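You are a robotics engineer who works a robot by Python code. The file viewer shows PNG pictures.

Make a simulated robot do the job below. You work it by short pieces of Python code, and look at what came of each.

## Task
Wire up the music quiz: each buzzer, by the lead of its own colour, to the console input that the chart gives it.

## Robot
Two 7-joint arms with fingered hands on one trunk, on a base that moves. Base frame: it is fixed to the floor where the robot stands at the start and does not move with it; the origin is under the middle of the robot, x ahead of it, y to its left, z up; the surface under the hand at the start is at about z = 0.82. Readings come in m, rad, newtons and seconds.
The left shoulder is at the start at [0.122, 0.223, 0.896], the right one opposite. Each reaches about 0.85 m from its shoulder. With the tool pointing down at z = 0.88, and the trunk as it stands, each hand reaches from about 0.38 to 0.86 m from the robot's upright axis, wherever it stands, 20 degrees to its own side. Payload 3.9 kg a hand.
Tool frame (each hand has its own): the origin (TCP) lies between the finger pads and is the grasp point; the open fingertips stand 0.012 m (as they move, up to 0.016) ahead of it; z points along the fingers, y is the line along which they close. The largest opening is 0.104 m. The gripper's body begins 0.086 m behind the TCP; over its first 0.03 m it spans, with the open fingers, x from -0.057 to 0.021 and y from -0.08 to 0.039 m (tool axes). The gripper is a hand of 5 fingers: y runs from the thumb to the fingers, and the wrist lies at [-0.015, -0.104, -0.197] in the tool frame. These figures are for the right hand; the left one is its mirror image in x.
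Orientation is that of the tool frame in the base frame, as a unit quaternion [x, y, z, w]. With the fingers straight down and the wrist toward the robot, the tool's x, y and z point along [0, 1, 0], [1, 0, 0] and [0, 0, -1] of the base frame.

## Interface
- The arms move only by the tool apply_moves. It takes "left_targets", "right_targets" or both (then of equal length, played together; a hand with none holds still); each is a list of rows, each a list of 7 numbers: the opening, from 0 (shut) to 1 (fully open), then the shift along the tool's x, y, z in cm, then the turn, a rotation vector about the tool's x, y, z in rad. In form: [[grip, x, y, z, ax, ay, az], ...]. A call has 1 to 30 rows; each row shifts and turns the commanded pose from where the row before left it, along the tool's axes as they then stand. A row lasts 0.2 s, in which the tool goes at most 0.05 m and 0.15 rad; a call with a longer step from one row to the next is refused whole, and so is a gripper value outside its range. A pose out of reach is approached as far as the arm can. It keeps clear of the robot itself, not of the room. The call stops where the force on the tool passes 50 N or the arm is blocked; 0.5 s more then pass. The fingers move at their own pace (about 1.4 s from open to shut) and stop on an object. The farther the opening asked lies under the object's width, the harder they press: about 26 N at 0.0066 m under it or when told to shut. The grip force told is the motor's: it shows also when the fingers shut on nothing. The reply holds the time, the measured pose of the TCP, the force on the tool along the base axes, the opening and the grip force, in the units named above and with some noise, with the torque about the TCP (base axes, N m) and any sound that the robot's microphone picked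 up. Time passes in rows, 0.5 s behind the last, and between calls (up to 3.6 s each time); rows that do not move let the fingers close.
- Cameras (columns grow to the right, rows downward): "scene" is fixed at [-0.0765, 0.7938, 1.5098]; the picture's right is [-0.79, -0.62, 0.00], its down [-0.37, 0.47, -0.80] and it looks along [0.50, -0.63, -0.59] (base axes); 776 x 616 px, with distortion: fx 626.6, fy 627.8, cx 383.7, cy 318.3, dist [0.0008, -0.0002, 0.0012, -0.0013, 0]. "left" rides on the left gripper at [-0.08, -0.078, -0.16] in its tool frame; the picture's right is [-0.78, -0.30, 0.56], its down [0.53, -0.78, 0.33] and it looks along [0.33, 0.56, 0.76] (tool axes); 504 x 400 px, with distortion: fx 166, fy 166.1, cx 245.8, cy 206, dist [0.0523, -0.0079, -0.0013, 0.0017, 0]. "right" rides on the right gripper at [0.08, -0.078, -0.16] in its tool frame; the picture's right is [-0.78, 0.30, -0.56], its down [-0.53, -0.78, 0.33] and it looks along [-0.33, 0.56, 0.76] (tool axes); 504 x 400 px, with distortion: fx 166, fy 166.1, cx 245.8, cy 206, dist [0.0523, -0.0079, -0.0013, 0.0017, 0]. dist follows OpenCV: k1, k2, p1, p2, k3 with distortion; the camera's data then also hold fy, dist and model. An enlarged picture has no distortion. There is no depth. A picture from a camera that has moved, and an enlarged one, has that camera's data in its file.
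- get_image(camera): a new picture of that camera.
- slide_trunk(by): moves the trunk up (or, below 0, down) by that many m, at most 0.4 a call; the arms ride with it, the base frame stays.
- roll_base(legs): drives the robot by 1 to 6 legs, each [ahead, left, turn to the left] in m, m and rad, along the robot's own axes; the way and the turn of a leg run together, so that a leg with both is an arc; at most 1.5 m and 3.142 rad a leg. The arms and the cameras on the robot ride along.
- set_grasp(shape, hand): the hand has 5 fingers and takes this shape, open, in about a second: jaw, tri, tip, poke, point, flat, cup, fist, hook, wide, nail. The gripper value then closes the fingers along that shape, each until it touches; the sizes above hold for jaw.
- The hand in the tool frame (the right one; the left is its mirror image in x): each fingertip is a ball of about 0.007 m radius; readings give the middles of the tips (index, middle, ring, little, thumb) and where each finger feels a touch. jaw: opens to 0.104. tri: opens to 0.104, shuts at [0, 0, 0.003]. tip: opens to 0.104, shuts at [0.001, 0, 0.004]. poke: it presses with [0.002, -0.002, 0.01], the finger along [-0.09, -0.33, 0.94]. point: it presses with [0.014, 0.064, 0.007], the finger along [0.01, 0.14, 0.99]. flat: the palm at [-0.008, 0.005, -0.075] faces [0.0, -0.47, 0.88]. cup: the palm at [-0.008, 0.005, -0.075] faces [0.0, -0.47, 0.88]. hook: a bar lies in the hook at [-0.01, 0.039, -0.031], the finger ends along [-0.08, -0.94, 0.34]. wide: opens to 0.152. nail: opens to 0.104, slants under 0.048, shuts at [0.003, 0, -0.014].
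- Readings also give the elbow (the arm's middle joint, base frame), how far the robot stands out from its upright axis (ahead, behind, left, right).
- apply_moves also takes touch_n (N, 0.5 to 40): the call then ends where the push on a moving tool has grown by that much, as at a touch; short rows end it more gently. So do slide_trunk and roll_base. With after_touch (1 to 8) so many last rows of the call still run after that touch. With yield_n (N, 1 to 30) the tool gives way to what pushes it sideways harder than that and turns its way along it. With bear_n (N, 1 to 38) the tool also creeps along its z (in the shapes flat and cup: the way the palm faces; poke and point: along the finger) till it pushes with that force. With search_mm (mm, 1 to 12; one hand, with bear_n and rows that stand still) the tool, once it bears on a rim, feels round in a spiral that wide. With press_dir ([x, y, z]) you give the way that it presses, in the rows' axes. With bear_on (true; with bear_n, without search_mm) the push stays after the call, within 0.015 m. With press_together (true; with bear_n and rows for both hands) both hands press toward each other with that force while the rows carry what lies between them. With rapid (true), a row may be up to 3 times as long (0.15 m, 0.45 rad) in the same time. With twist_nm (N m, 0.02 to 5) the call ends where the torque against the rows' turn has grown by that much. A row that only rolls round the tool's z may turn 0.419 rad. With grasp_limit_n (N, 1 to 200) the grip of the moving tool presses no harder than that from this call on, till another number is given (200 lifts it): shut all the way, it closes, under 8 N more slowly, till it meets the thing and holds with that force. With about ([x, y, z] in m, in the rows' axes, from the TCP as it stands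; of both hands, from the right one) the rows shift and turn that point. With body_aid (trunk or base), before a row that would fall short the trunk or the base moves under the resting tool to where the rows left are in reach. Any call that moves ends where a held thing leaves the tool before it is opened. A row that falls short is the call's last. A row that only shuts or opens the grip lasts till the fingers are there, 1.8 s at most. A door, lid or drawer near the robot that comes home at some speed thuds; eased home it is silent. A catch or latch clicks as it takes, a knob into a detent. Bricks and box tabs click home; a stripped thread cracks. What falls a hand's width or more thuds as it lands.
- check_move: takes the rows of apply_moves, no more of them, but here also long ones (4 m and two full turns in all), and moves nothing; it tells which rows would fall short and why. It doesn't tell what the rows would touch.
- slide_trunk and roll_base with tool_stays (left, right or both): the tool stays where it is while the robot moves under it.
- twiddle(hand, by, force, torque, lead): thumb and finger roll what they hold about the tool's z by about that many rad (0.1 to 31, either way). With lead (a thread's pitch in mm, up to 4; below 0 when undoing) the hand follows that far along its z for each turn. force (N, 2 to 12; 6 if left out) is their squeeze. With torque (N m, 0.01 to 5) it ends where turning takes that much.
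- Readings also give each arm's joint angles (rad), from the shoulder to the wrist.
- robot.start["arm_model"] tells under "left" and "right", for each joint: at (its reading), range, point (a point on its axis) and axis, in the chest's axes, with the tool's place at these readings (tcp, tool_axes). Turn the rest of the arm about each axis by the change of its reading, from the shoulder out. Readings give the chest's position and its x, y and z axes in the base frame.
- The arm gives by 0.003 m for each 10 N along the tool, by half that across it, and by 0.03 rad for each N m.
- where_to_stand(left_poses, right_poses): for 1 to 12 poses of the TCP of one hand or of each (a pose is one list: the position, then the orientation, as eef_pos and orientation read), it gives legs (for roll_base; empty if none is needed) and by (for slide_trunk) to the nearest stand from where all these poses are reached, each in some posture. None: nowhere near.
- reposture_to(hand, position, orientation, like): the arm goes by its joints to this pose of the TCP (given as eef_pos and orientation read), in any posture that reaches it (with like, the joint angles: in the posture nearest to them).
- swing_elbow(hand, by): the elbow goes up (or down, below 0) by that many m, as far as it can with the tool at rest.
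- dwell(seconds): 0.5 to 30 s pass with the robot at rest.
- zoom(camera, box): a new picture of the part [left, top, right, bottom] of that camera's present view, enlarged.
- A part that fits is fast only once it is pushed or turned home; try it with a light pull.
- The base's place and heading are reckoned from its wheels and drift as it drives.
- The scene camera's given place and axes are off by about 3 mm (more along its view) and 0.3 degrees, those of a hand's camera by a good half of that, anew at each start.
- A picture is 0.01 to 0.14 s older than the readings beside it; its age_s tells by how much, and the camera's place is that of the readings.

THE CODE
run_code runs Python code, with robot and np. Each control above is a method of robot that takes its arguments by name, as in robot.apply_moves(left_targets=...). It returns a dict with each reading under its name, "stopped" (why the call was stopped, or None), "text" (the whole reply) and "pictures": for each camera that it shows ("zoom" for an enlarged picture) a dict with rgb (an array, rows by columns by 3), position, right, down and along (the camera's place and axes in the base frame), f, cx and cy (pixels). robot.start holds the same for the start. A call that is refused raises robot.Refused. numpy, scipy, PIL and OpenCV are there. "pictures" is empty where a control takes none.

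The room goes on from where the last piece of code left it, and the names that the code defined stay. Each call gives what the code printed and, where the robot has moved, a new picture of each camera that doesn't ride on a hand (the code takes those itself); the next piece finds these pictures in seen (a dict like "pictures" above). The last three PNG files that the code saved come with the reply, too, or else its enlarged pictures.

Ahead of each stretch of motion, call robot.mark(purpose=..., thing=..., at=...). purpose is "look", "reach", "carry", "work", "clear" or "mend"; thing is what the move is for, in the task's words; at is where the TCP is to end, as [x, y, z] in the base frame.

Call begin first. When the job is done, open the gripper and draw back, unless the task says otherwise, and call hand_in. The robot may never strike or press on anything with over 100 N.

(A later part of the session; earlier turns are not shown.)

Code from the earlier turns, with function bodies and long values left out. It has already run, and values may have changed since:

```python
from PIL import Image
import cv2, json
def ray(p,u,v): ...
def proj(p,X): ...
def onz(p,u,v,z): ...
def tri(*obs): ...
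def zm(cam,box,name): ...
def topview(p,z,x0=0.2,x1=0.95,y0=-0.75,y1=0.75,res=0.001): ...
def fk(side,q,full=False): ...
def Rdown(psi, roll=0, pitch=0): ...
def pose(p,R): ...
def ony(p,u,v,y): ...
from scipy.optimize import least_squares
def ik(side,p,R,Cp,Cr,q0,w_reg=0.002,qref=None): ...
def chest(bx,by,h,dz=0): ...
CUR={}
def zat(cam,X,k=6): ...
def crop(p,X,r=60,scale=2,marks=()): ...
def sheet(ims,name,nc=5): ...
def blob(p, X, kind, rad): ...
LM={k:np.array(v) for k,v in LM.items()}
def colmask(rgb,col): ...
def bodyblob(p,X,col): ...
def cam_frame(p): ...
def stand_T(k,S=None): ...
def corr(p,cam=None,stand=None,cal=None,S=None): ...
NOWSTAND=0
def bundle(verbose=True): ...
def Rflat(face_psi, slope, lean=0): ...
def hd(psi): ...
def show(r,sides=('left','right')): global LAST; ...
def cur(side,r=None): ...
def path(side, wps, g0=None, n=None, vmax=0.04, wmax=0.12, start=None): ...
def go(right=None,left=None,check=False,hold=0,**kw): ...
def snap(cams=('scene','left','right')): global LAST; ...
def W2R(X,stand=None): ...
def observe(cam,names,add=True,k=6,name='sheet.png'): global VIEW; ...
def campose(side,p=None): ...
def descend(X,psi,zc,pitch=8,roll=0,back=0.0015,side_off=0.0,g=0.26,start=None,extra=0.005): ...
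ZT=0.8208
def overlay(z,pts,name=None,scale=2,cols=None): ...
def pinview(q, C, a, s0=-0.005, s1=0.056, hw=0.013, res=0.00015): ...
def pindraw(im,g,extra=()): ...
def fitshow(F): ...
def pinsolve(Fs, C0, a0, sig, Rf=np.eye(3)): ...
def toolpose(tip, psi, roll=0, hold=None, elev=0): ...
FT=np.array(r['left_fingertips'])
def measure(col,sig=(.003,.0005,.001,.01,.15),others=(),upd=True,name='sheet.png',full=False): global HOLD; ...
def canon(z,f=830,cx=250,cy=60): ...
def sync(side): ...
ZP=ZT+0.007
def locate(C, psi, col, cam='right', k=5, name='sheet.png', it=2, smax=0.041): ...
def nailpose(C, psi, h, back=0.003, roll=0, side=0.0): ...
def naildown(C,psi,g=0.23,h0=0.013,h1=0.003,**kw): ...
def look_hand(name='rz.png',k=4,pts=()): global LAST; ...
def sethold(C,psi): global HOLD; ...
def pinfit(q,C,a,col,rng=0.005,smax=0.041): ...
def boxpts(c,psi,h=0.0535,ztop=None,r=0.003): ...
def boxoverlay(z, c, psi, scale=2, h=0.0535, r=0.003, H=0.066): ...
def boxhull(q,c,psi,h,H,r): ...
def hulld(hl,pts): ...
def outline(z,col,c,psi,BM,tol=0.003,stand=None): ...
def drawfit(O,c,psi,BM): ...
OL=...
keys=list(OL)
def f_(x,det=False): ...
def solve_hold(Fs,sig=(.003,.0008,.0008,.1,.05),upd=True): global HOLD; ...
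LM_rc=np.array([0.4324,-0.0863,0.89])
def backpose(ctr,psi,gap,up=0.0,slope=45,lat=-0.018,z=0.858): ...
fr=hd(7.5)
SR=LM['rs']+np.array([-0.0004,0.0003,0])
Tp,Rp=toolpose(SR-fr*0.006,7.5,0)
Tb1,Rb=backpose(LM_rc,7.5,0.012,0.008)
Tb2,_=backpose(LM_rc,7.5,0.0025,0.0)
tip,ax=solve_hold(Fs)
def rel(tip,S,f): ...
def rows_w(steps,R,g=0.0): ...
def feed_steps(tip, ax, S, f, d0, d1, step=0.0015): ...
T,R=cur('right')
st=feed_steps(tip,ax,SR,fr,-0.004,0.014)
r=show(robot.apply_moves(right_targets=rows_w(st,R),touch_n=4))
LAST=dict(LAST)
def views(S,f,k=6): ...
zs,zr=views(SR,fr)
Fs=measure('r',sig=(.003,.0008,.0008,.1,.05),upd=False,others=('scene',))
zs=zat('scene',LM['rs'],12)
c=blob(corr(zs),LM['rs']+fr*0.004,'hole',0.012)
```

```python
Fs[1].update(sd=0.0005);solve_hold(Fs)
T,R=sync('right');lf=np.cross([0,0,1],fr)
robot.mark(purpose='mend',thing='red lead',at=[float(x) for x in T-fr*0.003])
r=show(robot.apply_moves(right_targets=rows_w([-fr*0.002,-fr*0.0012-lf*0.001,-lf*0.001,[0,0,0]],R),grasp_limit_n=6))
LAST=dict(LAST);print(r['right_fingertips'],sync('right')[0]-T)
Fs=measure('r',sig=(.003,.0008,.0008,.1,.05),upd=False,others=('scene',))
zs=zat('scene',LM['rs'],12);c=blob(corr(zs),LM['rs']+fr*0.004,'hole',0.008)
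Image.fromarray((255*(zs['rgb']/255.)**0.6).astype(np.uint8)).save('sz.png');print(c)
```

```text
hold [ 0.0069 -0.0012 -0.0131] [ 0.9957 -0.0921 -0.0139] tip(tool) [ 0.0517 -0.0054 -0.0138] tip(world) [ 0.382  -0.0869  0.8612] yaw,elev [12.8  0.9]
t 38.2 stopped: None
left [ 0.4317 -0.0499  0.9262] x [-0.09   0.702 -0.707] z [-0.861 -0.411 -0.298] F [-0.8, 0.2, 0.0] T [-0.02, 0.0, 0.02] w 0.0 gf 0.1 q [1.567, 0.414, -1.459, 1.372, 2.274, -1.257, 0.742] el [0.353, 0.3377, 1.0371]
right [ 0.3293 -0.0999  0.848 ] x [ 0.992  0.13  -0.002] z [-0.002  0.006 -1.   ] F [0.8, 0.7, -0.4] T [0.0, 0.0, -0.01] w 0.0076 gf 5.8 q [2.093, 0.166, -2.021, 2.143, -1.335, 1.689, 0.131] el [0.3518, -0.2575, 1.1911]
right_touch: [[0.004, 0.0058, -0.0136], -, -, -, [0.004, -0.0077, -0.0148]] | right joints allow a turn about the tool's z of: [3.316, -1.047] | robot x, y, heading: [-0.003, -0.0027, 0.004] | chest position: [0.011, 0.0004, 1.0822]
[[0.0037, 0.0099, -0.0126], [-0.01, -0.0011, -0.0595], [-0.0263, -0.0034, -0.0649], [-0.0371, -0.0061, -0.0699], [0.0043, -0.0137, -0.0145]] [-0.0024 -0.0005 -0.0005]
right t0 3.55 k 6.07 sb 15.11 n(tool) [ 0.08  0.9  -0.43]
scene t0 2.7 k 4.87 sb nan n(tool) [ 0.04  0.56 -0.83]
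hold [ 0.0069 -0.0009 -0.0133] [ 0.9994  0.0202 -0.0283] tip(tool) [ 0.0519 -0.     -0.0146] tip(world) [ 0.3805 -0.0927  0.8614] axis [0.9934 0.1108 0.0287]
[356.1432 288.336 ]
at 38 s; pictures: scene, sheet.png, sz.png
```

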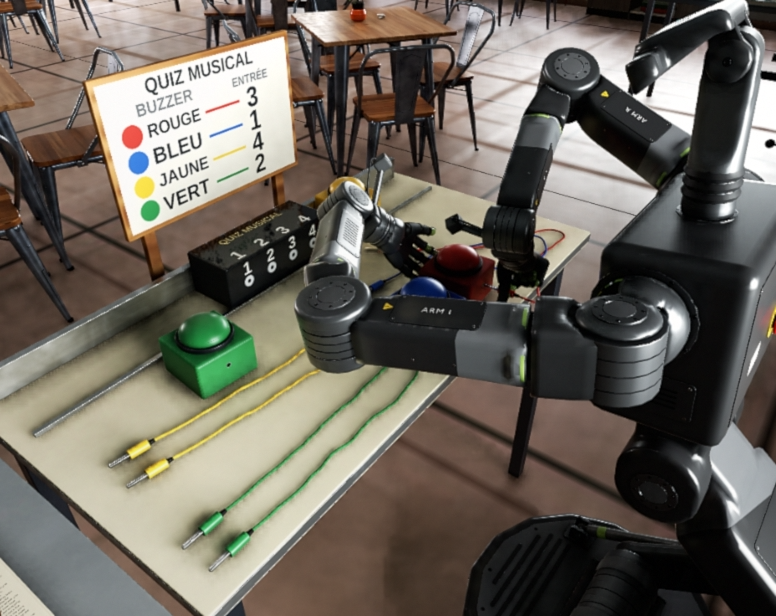

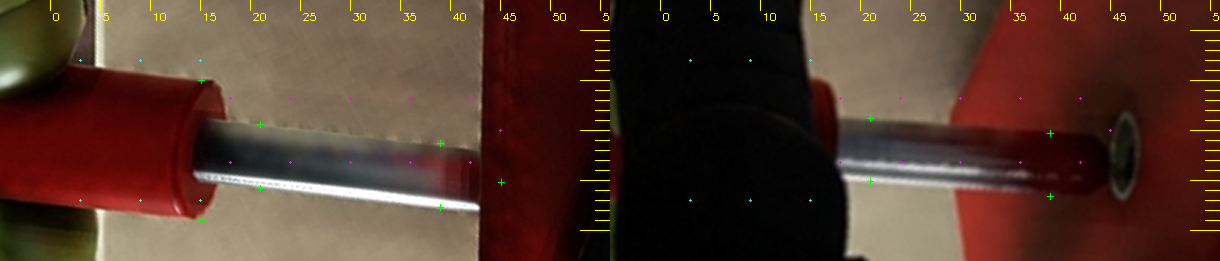

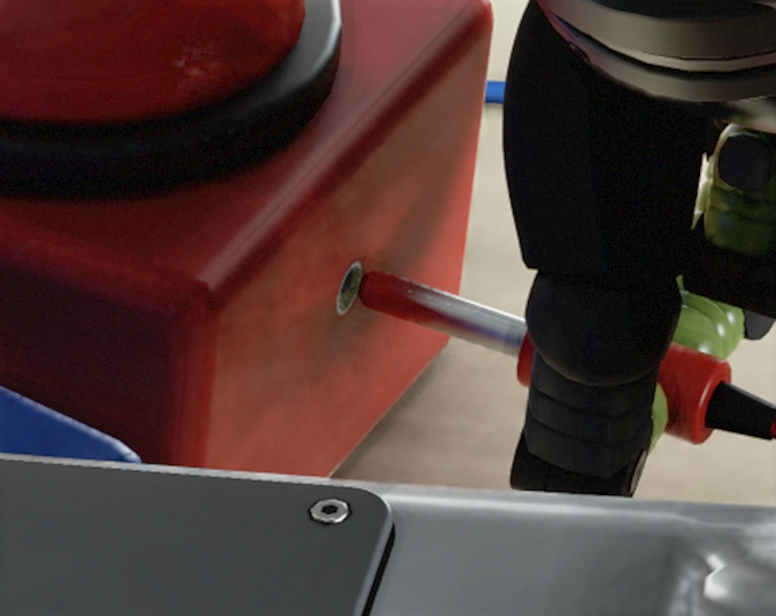

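```python
BM=[0.0545,0.069,0.0045]
def fitbox(Os,c0,psi0,bm=None,sd=(0.01,0.01,0.1)):
    bm=bm or BM
    def f(x):
        r=[]
        for O in Os:
            d=hulld(boxhull(O['q'],c0[:2]+x[:2]*1e-3,psi0+x[2],*bm),O['pts'])*O['sc'];r+=list(d/0.0002)
        return np.r_[r,x[0]*1e-3/sd[0],x[1]*1e-3/sd[1],np.radians(x[2])/sd[2]]
    s=least_squares(f,np.zeros(3),loss='soft_l1',f_scale=1.0,diff_step=1e-3,x_scale=1.0)
    s=least_squares(f,s.x+1e-3,loss='cauchy',f_scale=1.0,x_scale=1.0)
    return np.r_[c0[:2]+s.x[:2]*1e-3,0.89],psi0+s.x[2],np.median(np.abs(s.fun))*0.2
zr2=zat('right',LM['rs']+[0.01,0,0.02],2.5);zs2=zat('scene',LM['rc'],6)
c1=LM_rc+fr*0.0045
O2=outline(zr2,'r',c1,7.5,BM,0.004);O2s=outline(zs2,'r',c1,7.5,BM,0.004)
a=fitbox([OL['r_r'][0]],LM_rc,7.5);b=fitbox([O2],c1,7.5);print('own before',a,'now',b)
a2=fitbox([OL['r_s'][0]],LM_rc,7.5);b2=fitbox([O2s],c1,7.5);print('scene before',a2,'now',b2)
sk=lambda t:t[0]-hd(t[1])*BM[0]
print('socket shift own',sk(b)-sk(a),'scene',sk(b2)-sk(a2),'by hole',onz(corr(zs),349.5,288,0.8608)-LM['rs'])
Fs[1].update(sd=0.0004,t0=0.0026,k=0.065);tip,ax=solve_hold(Fs)
S2=onz(corr(zs),349.5,288,0.8608);print(rel(tip,S2,hd(b[1]))*1e3, rel(tip,np.r_[sk(b)[:2],0.8608],hd(b[1]))*1e3)
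sheet([drawfit(O2,b[0],b[1],BM),cv2.resize(drawfit(O2s,b2[0],b2[1],BM),(504,396))],'sheet.png',2)
```

```text
own before (array([ 0.4332, -0.0861,  0.89  ]), np.float64(7.646847129286638), np.float64(0.022261792884360438)) now (array([ 0.4369, -0.0828,  0.89  ]), np.float64(5.980466422304421), np.float64(0.031168980678526616))
scene before (array([ 0.4321, -0.0839,  0.89  ]), np.float64(7.346931774032404), np.float64(0.04098635410653617)) now (array([ 0.4367, -0.0827,  0.89  ]), np.float64(5.386286191005772), np.float64(0.0639925129745976))
socket shift own [0.0035 0.0049 0.    ] scene [0.0044 0.003  0.    ] by hole [ 0.0039  0.003  -0.    ]
hold [ 0.0069 -0.001  -0.0135] [ 0.9996  0.0254 -0.0146] tip(tool) [ 0.0519  0.0002 -0.0142] tip(world) [ 0.3805 -0.0929  0.861 ] yaw,elev [6.1 0.9]
[-2.0762 -1.449   0.2062] [-2.6552 -4.1648  0.2062]
at 38 s; pictures: sheet.png
```

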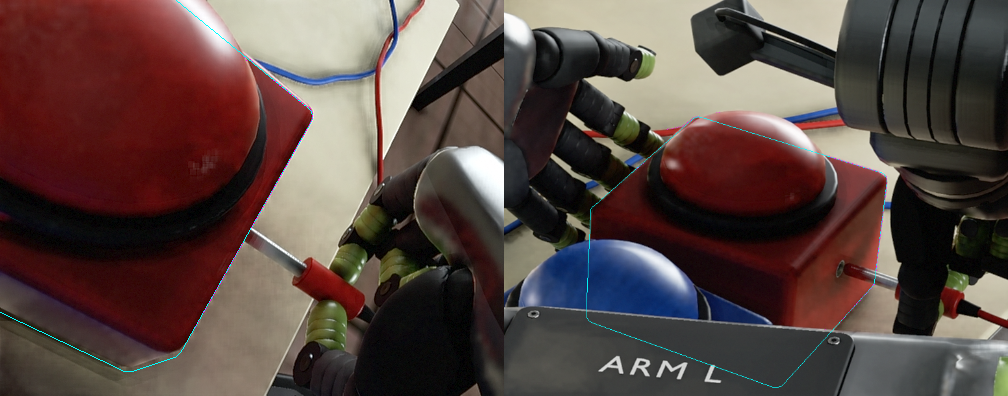

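```python
for rr in (0.002,0.003,0.004):
    def f_(x,det=False):
        x=x*1e-3;bm=[x[0],x[1],rr];B={'g':x[3:6],'r':x[6:9],'b':x[9:12]};r=[];dd={}
        for i,k in enumerate(keys):
            O,cn=OL[k];b=B[cn];off=x[12+2*i:14+2*i]
            d=hulld(boxhull(O['q'],b[:2],np.degrees(b[2]),*bm),O['pts']-off/O['sc'])*O['sc'];dd[k]=d;r+=list(d/0.0002/np.sqrt(len(d))*10)+list(off/0.001)
        return dd if det else np.r_[r,x[2]*1e3-3]
    x0=np.r_[0.0538,0.068,0.003,0.635,0.353,np.radians(-4.2),0.4322,-0.0865,np.radians(7.5),0.42,0.052,np.radians(-3.1),np.zeros(2*len(keys))+1e-4]*1e3
    def jac(x):
        f0=f_(x);return np.stack([(f_(x+np.eye(len(x))[i]*0.02)-f0)/0.02 for i in range(len(x))],1)
    s=least_squares(f_,x0,jac=jac,loss='soft_l1',f_scale=0.5,max_nfev=25);x=s.x*1e-3;dd=f_(s.x,True)
    print(rr,round(s.cost,1),x[:2],x[3:5],np.degrees(x[5]).round(1),x[6:8],np.degrees(x[8]).round(1),x[9:11],np.degrees(x[11]).round(1),[(k,(x[12+2*i:14+2*i]*1e3).round(1).tolist(),round(np.median(np.abs(dd[k]))*1e3,2)) for i,k in enumerate(keys)])
    # socket on the green box's front face, in the box's own terms
    O=OL['g_s'][0];o_,d_=ray(O['q'],497.5-x[12]/O['sc'],380.5-x[13]/O['sc']);fg=hd(np.degrees(x[5]));c_=np.r_[x[3:5],ZT]-fg*x[0]
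    X=o_+d_*((c_-o_)@fg)/(d_@fg);print('   socket rel face foot',rel(X,c_,fg))
im=topview(corr(zr2),0.8895,0.36,0.50,-0.16,-0.01,0.0003);im0=topview(corr(zr),0.8895,0.36,0.50,-0.16,-0.01,0.0003)
sheet([(255*(i/255.)**0.6).astype(np.uint8) for i in (im0,im)],'sheet.png',2)
```

```text
0.002 414.1 [0.0541 0.067 ] [0.6409 0.3495] -4.2 [ 0.4316 -0.0835] 7.6 [0.4191 0.049 ] -3.5 [('g_s', [0.4, 3.7], np.float64(0.09)), ('r_r0', [4.2, 1.2], np.float64(0.15)), ('r_r', [0.3, -2.4], np.float64(0.07)), ('r_l', [1.5, -3.0], np.float64(0.07)), ('r_s', [-0.1, -1.1], np.float64(0.05)), ('r_s0', [-0.1, -1.1], np.float64(0.11)), ('b_l', [-4.1, 0.3], np.float64(0.17))]
   socket rel face foot [ 0.     -0.0009  0.0385]
0.003 380.3 [0.0543 0.0676] [0.6399 0.3503] -4.2 [ 0.4319 -0.0841] 7.6 [0.4196 0.0497] -3.5 [('g_s', [0.5, 3.1], np.float64(0.09)), ('r_r0', [3.3, 1.1], np.float64(0.14)), ('r_r', [0.0, -2.0], np.float64(0.05)), ('r_l', [1.2, -2.4], np.float64(0.07)), ('r_s', [-0.2, -0.6], np.float64(0.05)), ('r_s0', [-0.3, -0.6], np.float64(0.11)), ('b_l', [-2.9, 0.4], np.float64(0.14))]
   socket rel face foot [-0.     -0.0008  0.0391]
0.004 346.6 [0.0545 0.0681] [0.6386 0.3512] -4.2 [ 0.432  -0.0848] 7.5 [0.4198 0.0506] -3.5 [('g_s', [0.4, 2.4], np.float64(0.09)), ('r_r0', [2.4, 0.9], np.float64(0.13)), ('r_r', [-0.3, -1.7], np.float64(0.05)), ('r_l', [0.8, -2.0], np.float64(0.08)), ('r_s', [-0.5, -0.1], np.float64(0.05)), ('r_s0', [-0.5, -0.2], np.float64(0.11)), ('b_l', [-1.8, 0.1], np.float64(0.12))]
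   socket rel face foot [ 0.     -0.0006  0.0396]
at 38 s; pictures: sheet.png
```

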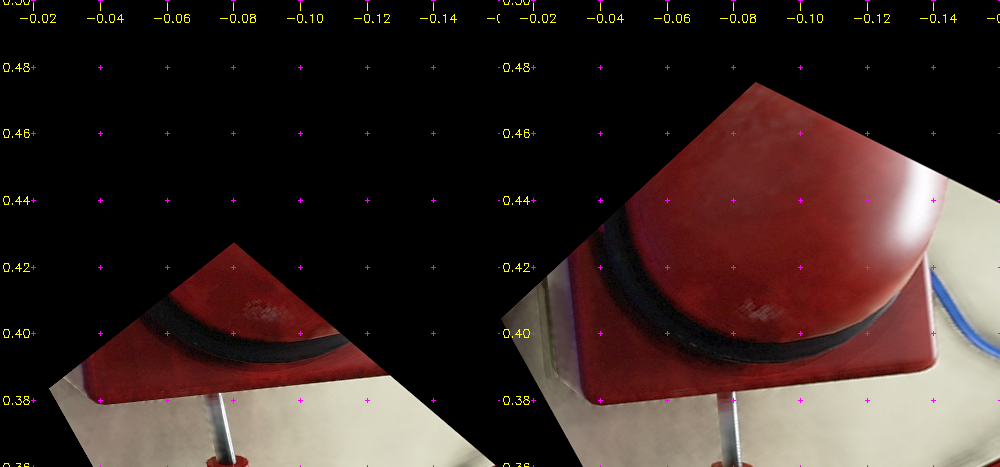

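```python
fr=hd(5.9);lf=np.cross([0,0,1],fr);T,R=sync('right')
robot.mark(purpose='work',thing='red lead',at=[float(x) for x in T+fr*0.032])
st=[lf*0.0019,np.zeros(3),np.zeros(3)]+[fr*0.001]*12
r=show(robot.apply_moves(right_targets=rows_w(st,R),touch_n=3))
LAST=dict(LAST);print(r['right_fingertips'],rel(sync('right')[0],T,fr)*1e3)
def views(S,f,k=12):
    snap();zs=zat('scene',S-f*0.015,k);T,R=campose('right');zr=zat('right',T+R@[0.025,0,-0.015],4)
    g=lambda i:(255*(i/255.)**0.65).astype(np.uint8)
    sheet([g(overlay(zs,[S],None,1)[110:506,136:640]),g(zr['rgb'])],'views.png',2);return zs,zr
zs,zr=views(S2,fr)
```

```text
t 41.6 stopped: None
left [ 0.4317 -0.0499  0.9262] x [-0.09   0.702 -0.707] z [-0.861 -0.411 -0.298] F [0.4, -0.2, 0.3] T [-0.02, -0.02, 0.03] w 0.0 gf 0.1 q [1.567, 0.414, -1.459, 1.372, 2.274, -1.257, 0.742] el [0.353, 0.3377, 1.0371]
right [ 0.3403 -0.0978  0.8476] x [ 0.992  0.13  -0.002] z [-0.002  0.006 -1.   ] F [0.5, 0.0, 0.6] T [-0.03, 0.0, -0.02] w 0.0075 gf 6.0 q [2.089, 0.166, -2.023, 2.107, -1.344, 1.696, 0.096] el [0.3514, -0.2591, 1.1913]
right_touch: [[0.0039, 0.0051, -0.0131], -, -, -, [0.0031, -0.0081, -0.014]] | right joints allow a turn about the tool's z of: [3.316, -1.047] | robot x, y, heading: [-0.003, -0.0027, 0.004] | chest position: [0.0109, 0.0004, 1.0822]
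[[0.0037, 0.0099, -0.0126], [-0.01, -0.0011, -0.0595], [-0.0263, -0.0034, -0.0649], [-0.0371, -0.0061, -0.0699], [0.0036, -0.0146, -0.014]] [11.4439  1.0175  1.4908]
at 42 s; pictures: scene, views.png
```

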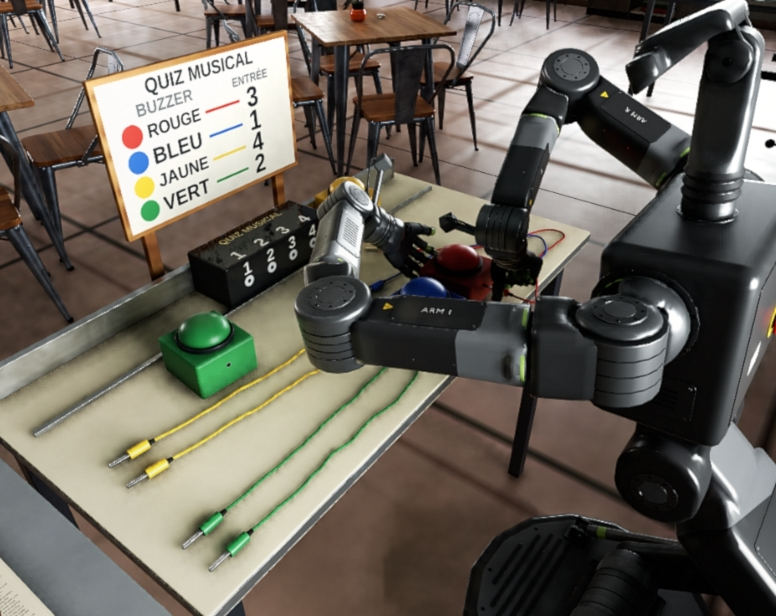

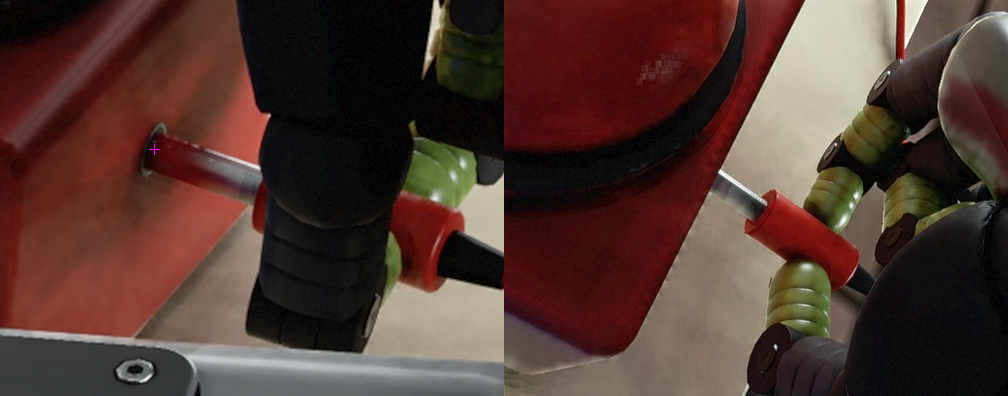

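```python
T0,R=sync('right')
r=show(robot.apply_moves(right_targets=rows_w([fr*0.002]*7+[fr*0.0012]*12,R),touch_n=11,grasp_limit_n=14))
LAST=dict(LAST);print(r['right_fingertips'],r['left_fingertips'],rel(sync('right')[0],T0,fr)*1e3)
zs,zr=views(S2,fr)
```

```text
t 45.8 stopped: stopped in row 18 (right hand): the force on the tool changed by as much as was asked; the commanded pose now lies on the row's line, as far along as the tool got
left [ 0.4401 -0.0477  0.9258] x [-0.085  0.702 -0.707] z [-0.842 -0.43  -0.325] F [5.4, 0.5, 0.3] T [0.06, -0.31, 0.19] w 0.0962 gf 0.1 q [1.574, 0.422, -1.461, 1.379, 2.255, -1.234, 0.749] el [0.3524, 0.3393, 1.0419]
right [ 0.3613 -0.096   0.8477] x [ 0.992  0.13  -0.008] z [-0.008 -0.003 -1.   ] F [-3.8, -0.1, 0.2] T [0.01, -0.05, 0.0] w 0.0076 gf 13.8 q [2.08, 0.169, -2.032, 2.035, -1.363, 1.71, 0.021] el [0.3512, -0.2605, 1.1875]
left_touch: [[-0.0118, 0.0919, -0.0182], [0.0113, 0.1032, -0.0132], [0.033, 0.0938, -0.0176], -, -] | right_touch: [[0.0038, 0.006, -0.0137], -, -, -, [0.0036, -0.0084, -0.0149]] | right joints allow a turn about the tool's z of: [3.316, -2.443] | robot x, y, heading: [-0.003, -0.0027, 0.004] | chest position: [0.0113, 0.0005, 1.0822] | stopped in row 18 (right hand): the force on the tool changed by as much as was asked; the commanded pose now lies on the row's line, as far along as the tool got
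[[0.0038, 0.0095, -0.0143], [-0.0077, -0.0027, -0.0589], [-0.0263, -0.0034, -0.0649], [-0.0371, -0.0061, -0.0699], [0.0031, -0.0125, -0.0145]] [[-0.0119, 0.0948, -0.0228], [0.011, 0.1053, -0.0185], [0.0337, 0.0969, -0.0225], [0.0553, 0.0753, -0.036], [-0.0414, 0.057, -0.0471]] [21.4948 -1.1475 -1.0155]
at 46 s; pictures: scene, views.png
```

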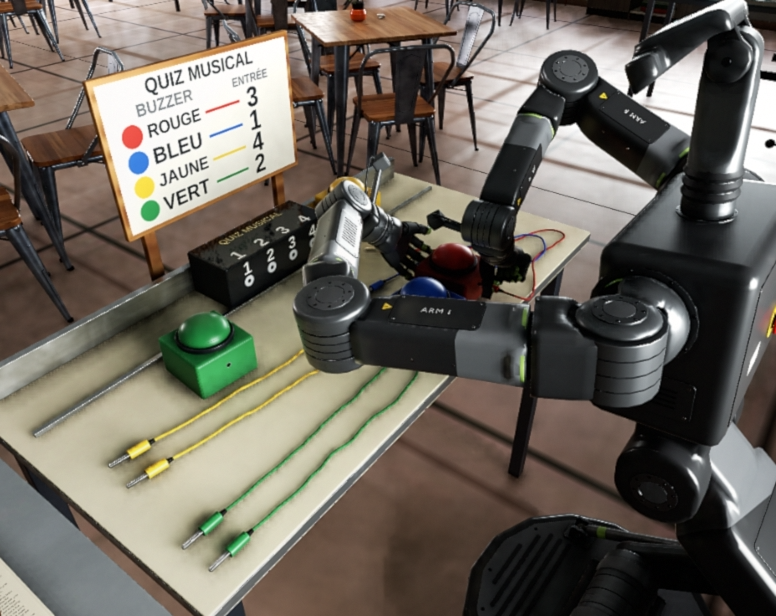

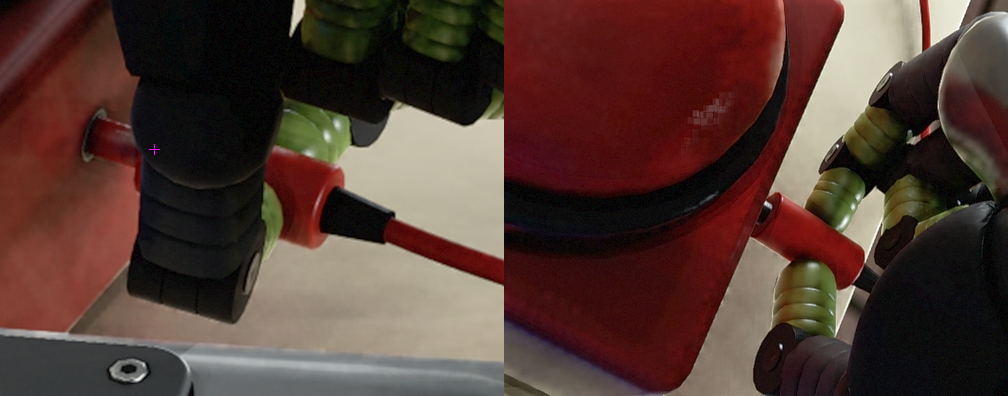

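```python
T0,R=sync('right');Tl0,Rl=sync('left')
n=14
r=show(robot.apply_moves(right_targets=rows_w([fr*0.0003]*n,R),left_targets=rows_w([-fr*0.0012]*n,Rl,1.0),touch_n=15,grasp_limit_n=16))
LAST=dict(LAST);print(r['right_fingertips'],rel(sync('right')[0],T0,fr)*1e3,rel(sync('left')[0],Tl0,fr)*1e3)
zs,zr=views(S2,fr)
```

```text
t 49.1 stopped: None
left [ 0.4256 -0.0497  0.9268] x [-0.087  0.702 -0.707] z [-0.832 -0.442 -0.336] F [11.7, 0.8, -1.8] T [0.06, -0.63, 0.5] w 0.0001 gf 0.0 q [1.573, 0.457, -1.461, 1.466, 2.227, -1.187, 0.798] el [0.3485, 0.3505, 1.0426]
right [ 0.3634 -0.0946  0.8474] x [ 0.991  0.134 -0.008] z [-0.008 -0.001 -1.   ] F [-9.3, -1.8, 0.6] T [0.02, -0.17, 0.02] w 0.0067 gf 16.0 q [2.079, 0.168, -2.032, 2.028, -1.363, 1.712, 0.014] el [0.3512, -0.2605, 1.1875]
left_touch: [[-0.0111, 0.0938, -0.0201], [0.0109, 0.103, -0.0141], [0.0331, 0.093, -0.0188], [0.0552, 0.0722, -0.0309], -] | right_touch: [[0.0035, 0.0048, -0.0139], -, -, -, [0.0022, -0.0088, -0.0153]] | left joints allow a turn about the tool's z of: [1.92, -1.571] | right joints allow a turn about the tool's z of: [3.316, -2.443] | robot x, y, heading: [-0.003, -0.0027, 0.004] | chest position: [0.0114, 0.0006, 1.0822] | heard: snap
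[[0.0038, 0.0095, -0.0143], [-0.0077, -0.0027, -0.0589], [-0.0263, -0.0034, -0.0649], [-0.0371, -0.0061, -0.0699], [0.0017, -0.0137, -0.0144]] [ 0.793   1.0727 -0.4312] [-12.8036   0.7849   1.6033]
at 49 s; pictures: scene, views.png
```

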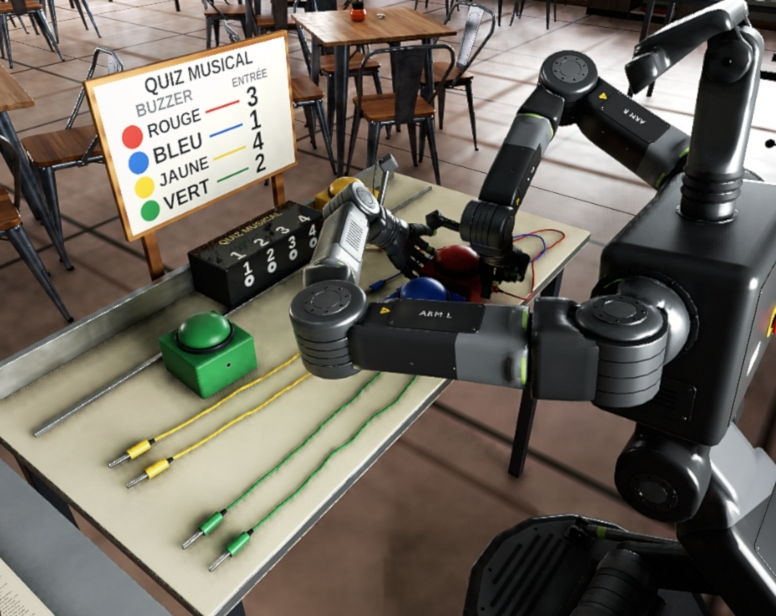

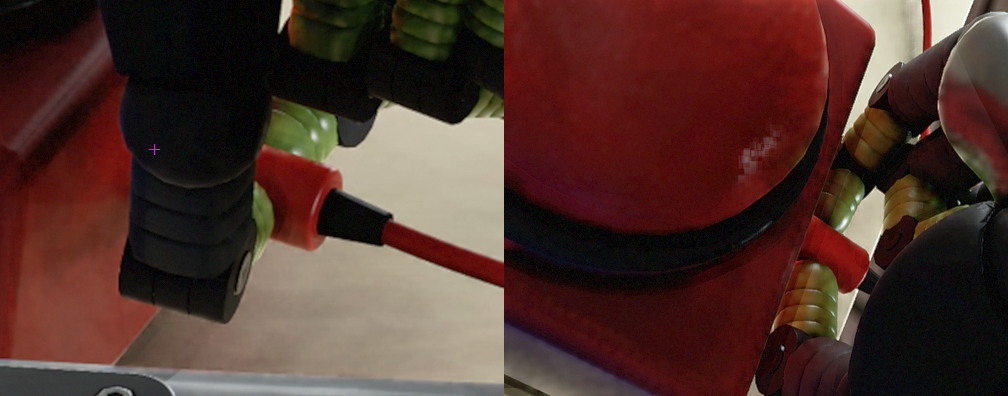

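```python
T0,R=sync('right');Tl0,Rl=sync('left')
r=show(robot.apply_moves(right_targets=rows_w([fr*0]*2+[-fr*0.002]*4+[fr*0]*2,R),left_targets=rows_w([fr*0.004,fr*0.006,fr*0.006,fr*0.003]+[fr*0]*4,Rl,1.0)))
LAST=dict(LAST);print(rel(sync('right')[0],T0,fr)*1e3,rel(sync('left')[0],Tl0,fr)*1e3)
zs,zr=views(S2,fr)
z=zat('scene',[0.5,-0.12,0.83],3);Image.fromarray(z['rgb']).save('sz.png')
sheet([CUR['right']['rgb'],CUR['left']['rgb']],'both.png',2)
```

```text
t 51.0 stopped: None
left [ 0.4393 -0.0487  0.9264] x [-0.087  0.701 -0.708] z [-0.85  -0.423 -0.315] F [0.2, 0.8, 0.8] T [0.0, -0.02, 0.02] w 0.0001 gf 0.1 q [1.562, 0.414, -1.447, 1.367, 2.251, -1.253, 0.747] el [0.3549, 0.3382, 1.0371]
right [ 0.3578 -0.0941  0.8476] x [ 0.991  0.134 -0.006] z [-0.006  0.002 -1.   ] F [1.5, 0.8, 0.0] T [-0.05, 0.02, 0.08] w 0.0067 gf 16.1 q [2.079, 0.169, -2.028, 2.044, -1.36, 1.712, 0.03] el [0.3512, -0.2605, 1.1875]
left_mean force: [-0.35, 0.15, -0.01] | right_mean force: [2.48, 0.73, -0.19] | right_touch: [[0.004, 0.0049, -0.0141], -, -, -, [0.0043, -0.0091, -0.0146]] | left joints allow a turn about the tool's z of: [1.92, -1.396] | right joints allow a turn about the tool's z of: [3.316, -1.396] | robot x, y, heading: [-0.0029, -0.0027, 0.004] | chest position: [0.0115, -0.0006, 1.0811]
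[-3.4361 -0.1017  0.4161] [11.2892 -1.7236  0.0032]
at 51 s; pictures: scene, views.png, sz.png, both.png
```

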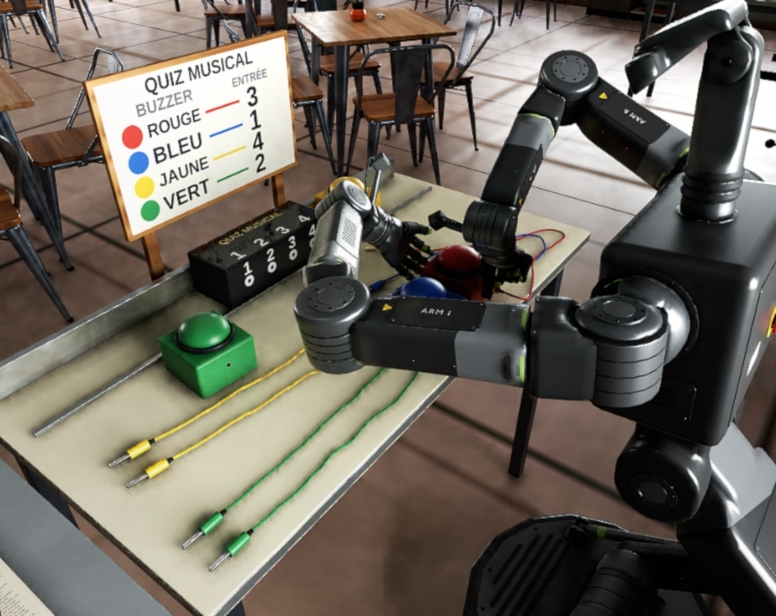

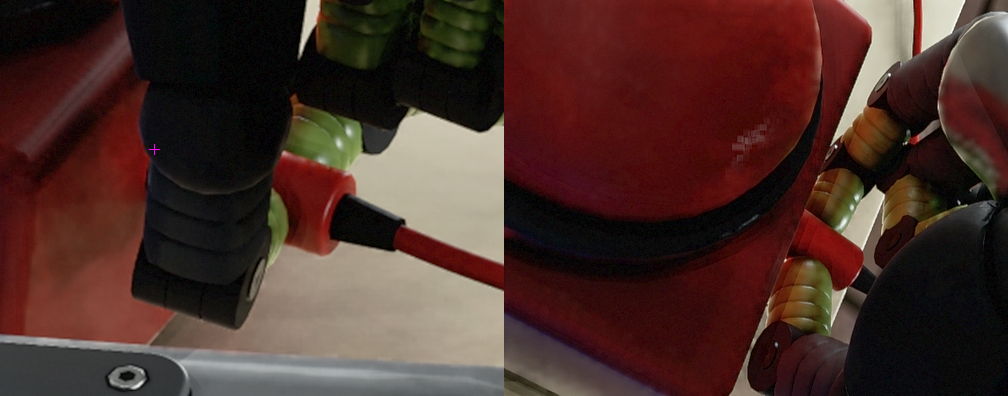

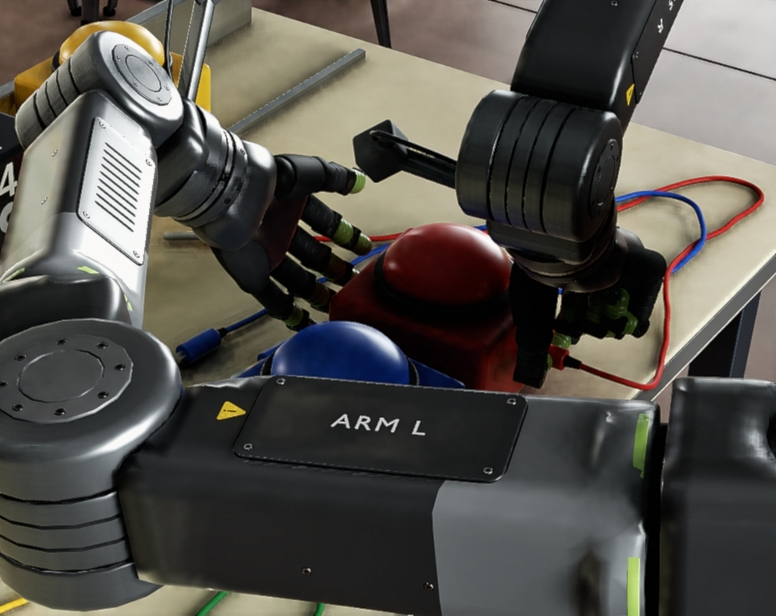

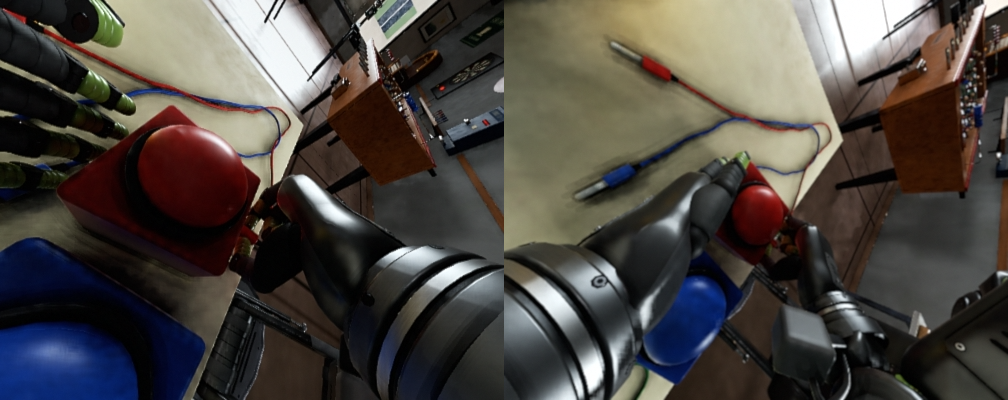

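```python
z1=zat('right',LM['blueB']+[-0.005,-0.02,0],3.5);z2=zat('scene',LM['blueB'],8)
g_=lambda i:(255*(i/255.)**0.6).astype(np.uint8)
X=LM['blueB'];f=hd(84.1)
sheet([g_(overlay(z1,[X,X+f*0.045,X-f*0.025],None,1.55)),g_(overlay(z2,[X,X+f*0.045,X-f*0.025],None,1))],'sheet.png',2)
```

```text
at 51 s; pictures: sheet.png
```

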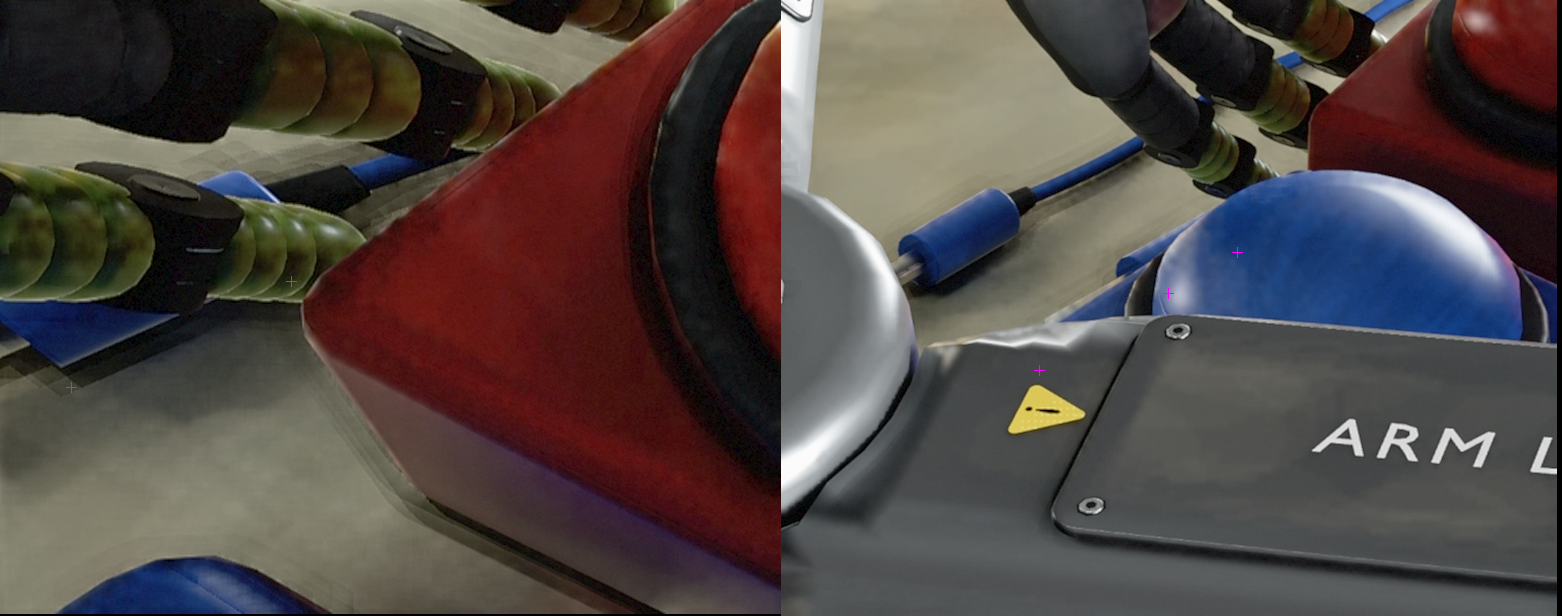

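```python
z1b=zat('right',LM['blueB']+[-0.02,-0.04,0],1.6)
sheet([g_(topview(corr(z1),ZP,0.46,0.58,-0.10,0.04,0.0003)),g_(topview(corr(z1b),ZP,0.40,0.64,-0.32,0.04,0.0006))],'sheet.png',2)
zr2=zat('right',LM['rc']+[0,0,0],1.8);O2=outline(zr2,'r',LM_rc+[0.003,0.003,0],6,BM,0.005);print(fitbox([O2],LM_rc+[0.003,0.003,0],6.0,bm=[0.054,0.067,0.004]))
```

```text
(array([ 0.4364, -0.0862,  0.89  ]), np.float64(6.054853509705632), np.float64(0.16721870430399977))
at 51 s; pictures: sheet.png
```

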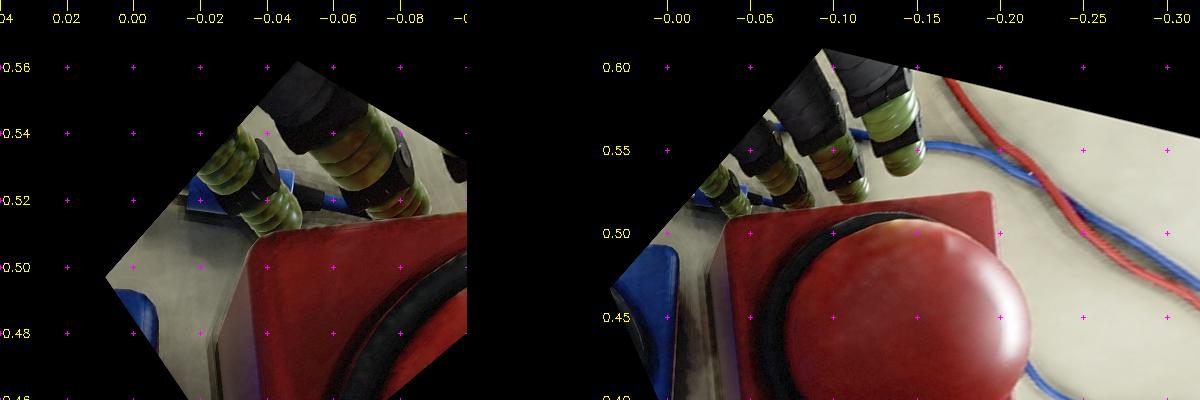

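```python
T,R=campose('right')
def toolplane(z,xoff=0.0,res=0.0003):
    q=corr(z);Y,Zz=np.meshgrid(np.arange(-0.09,0.07,res),np.arange(-0.13,0.02,res))
    W=T+(np.stack([np.full(Y.size,xoff),Y.ravel(),Zz.ravel()],1)@R.T);uv=proj(q,W).reshape(Y.shape+(2,)).astype(np.float32)
    im=g_(cv2.remap(q['rgb'],uv[...,0],uv[...,1],cv2.INTER_LINEAR))
    for y in np.arange(-0.08,0.07,0.02):
        cv2.putText(im,f'{y:.2f}',(int((y+0.09)/res)-15,12),0,0.35,(255,255,0),1)
        for zz in np.arange(-0.12,0.02,0.02): cv2.drawMarker(im,(int((y+0.09)/res),int((zz+0.13)/res)),(255,0,255),cv2.MARKER_CROSS,5,1);cv2.putText(im,f'{zz:.2f}',(0,int((zz+0.13)/res)),0,0.35,(255,255,0),1)
    return im
snap();za=zat('right',T+R@[0,-0.03,-0.05],1.5);zb=zat('left',T+R@[0,-0.02,-0.05],2.5)
sheet([toolplane(za),toolplane(zb)],'sheet.png',2)
```

```text
at 51 s; pictures: sheet.png
```

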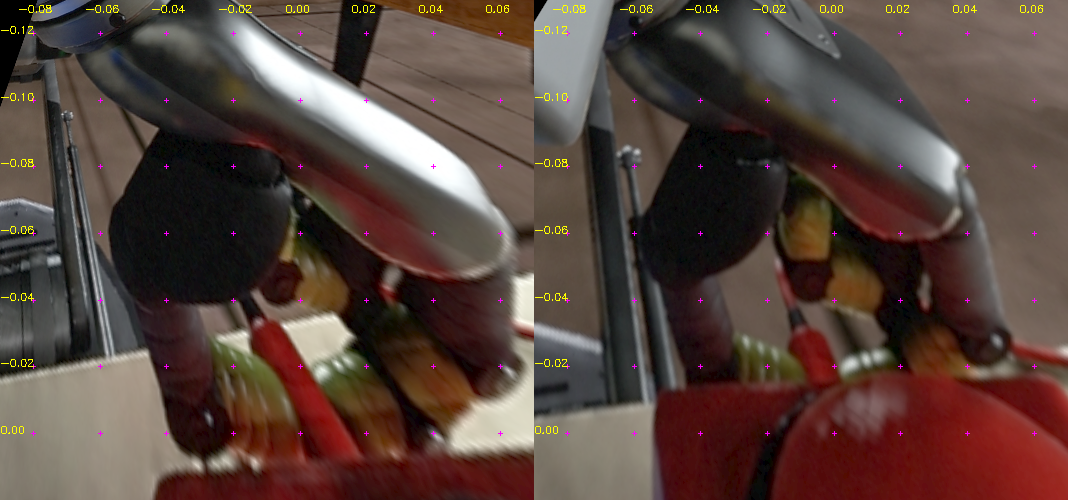

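```python
T0,R=sync('right');Tl0,Rl=sync('left')
Rw_=Rflat(-3.2,45,3);Tw=np.array([0.56,0.15,0.97])-Rw_@FT[1]
wL=[(Tl0+[0.015,0.02,0.045],Rl,1.0),(Tw,Rw_,1.0)]
wR=[(T0-fr*0.029,R,0)]
go(right=wR,left=wL,check=True,vmax=0.03)
robot.mark(purpose='work',thing='red lead',at=[float(x) for x in T0-fr*0.029])
r=go(right=wR,left=wL,vmax=0.03)
LAST=dict(LAST);print(rel(sync('right')[0],T0,fr)*1e3)
zs,zr=views(S2-fr*0.028,fr)
sheet([CUR['right']['rgb'],CUR['left']['rgb']],'both.png',2)
```

```text
14 rows: every row is in reach
left fingertips at the last pose, as now bent (base frame): [[0.565, 0.139, 0.993], [0.564, 0.147, 0.969], [0.566, 0.17, 0.96], [0.569, 0.203, 0.963], [0.568, 0.15, 1.046]]
right fingertips at the last pose, as now bent (base frame): [[0.334, -0.105, 0.862], [0.321, -0.095, 0.907], [0.303, -0.097, 0.913], [0.292, -0.096, 0.918], [0.331, -0.083, 0.863]]
t 55.0 stopped: None
right [ 0.3286 -0.0963  0.8471] x [ 0.991  0.132 -0.008] z [-0.008  0.001 -1.   ] F [3.5, -0.1, -0.3] T [-0.05, 0.04, 0.01] w 0.007 gf 15.7 q [2.086, 0.161, -2.005, 2.136, -1.328, 1.705, 0.131] el [0.3523, -0.2595, 1.1904]
left [0.5053 0.2051 1.038 ] x [ 0.045  0.708 -0.705] z [-0.921 -0.244 -0.304] F [-0.2, 0.9, -0.7] T [-0.01, -0.01, -0.02] w 0.0001 gf 0.0 q [1.991, 0.454, -2.08, 0.644, 2.824, -1.998, 0.037] el [0.3426, 0.3487, 1.151]
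right_touch: [[0.0042, 0.0049, -0.014], -, -, -, [0.0039, -0.0092, -0.0152]] | left joints allow a turn about the tool's z of: [0.175, -0.524] | right joints allow a turn about the tool's z of: [3.316, -1.047] | robot x, y, heading: [-0.003, -0.0027, 0.004] | chest position: [0.0124, 0.0011, 1.0803]
[-30.0162   1.3472   1.1878]
at 55 s; pictures: scene, views.png, both.png
```

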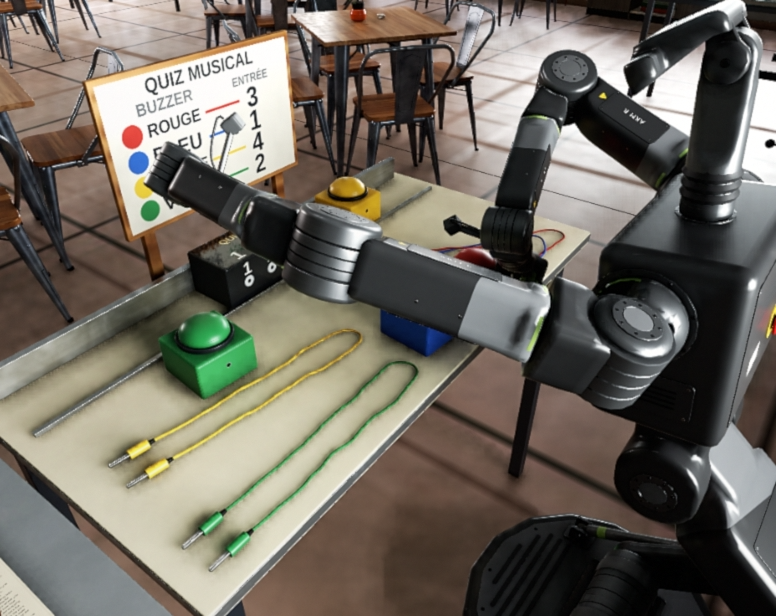

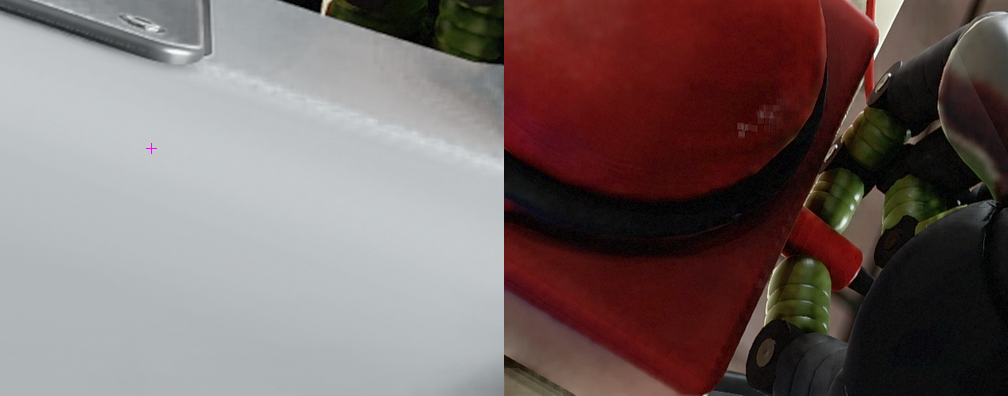

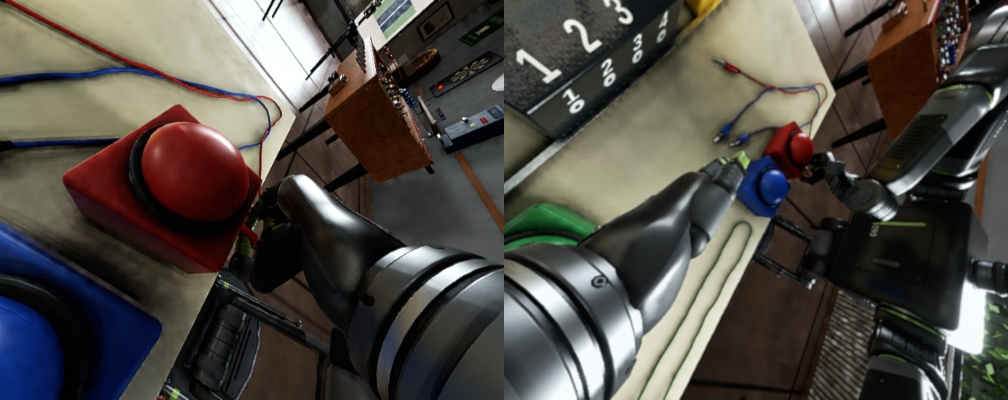

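```python
C,psi=locate([0.5225,-0.032],83,'b',cam='left',k=6)
zl=zat('left',[0.45,-0.1,0.84],2.2)
Image.fromarray(g_(topview(corr(zl),ZP,0.28,0.72,-0.48,0.15,0.0006))).save('top.png')
zr2=zat('right',LM['rc']+[-0.03,0,0],1.8);c1=np.array([0.407,-0.089,0.89]);O2=outline(zr2,'r',c1,6,BM,0.005);print(fitbox([O2],c1,6.0,bm=[0.054,0.067,0.004]))
```

```text
plug [ 0.5265 -0.0278  0.8278] 72.2 last fit 4.35 11.4 19.16
(array([ 0.4077, -0.0932,  0.89  ]), np.float64(2.79834531820614), np.float64(0.22717575161170556))
at 55 s; pictures: sheet.png, top.png
```

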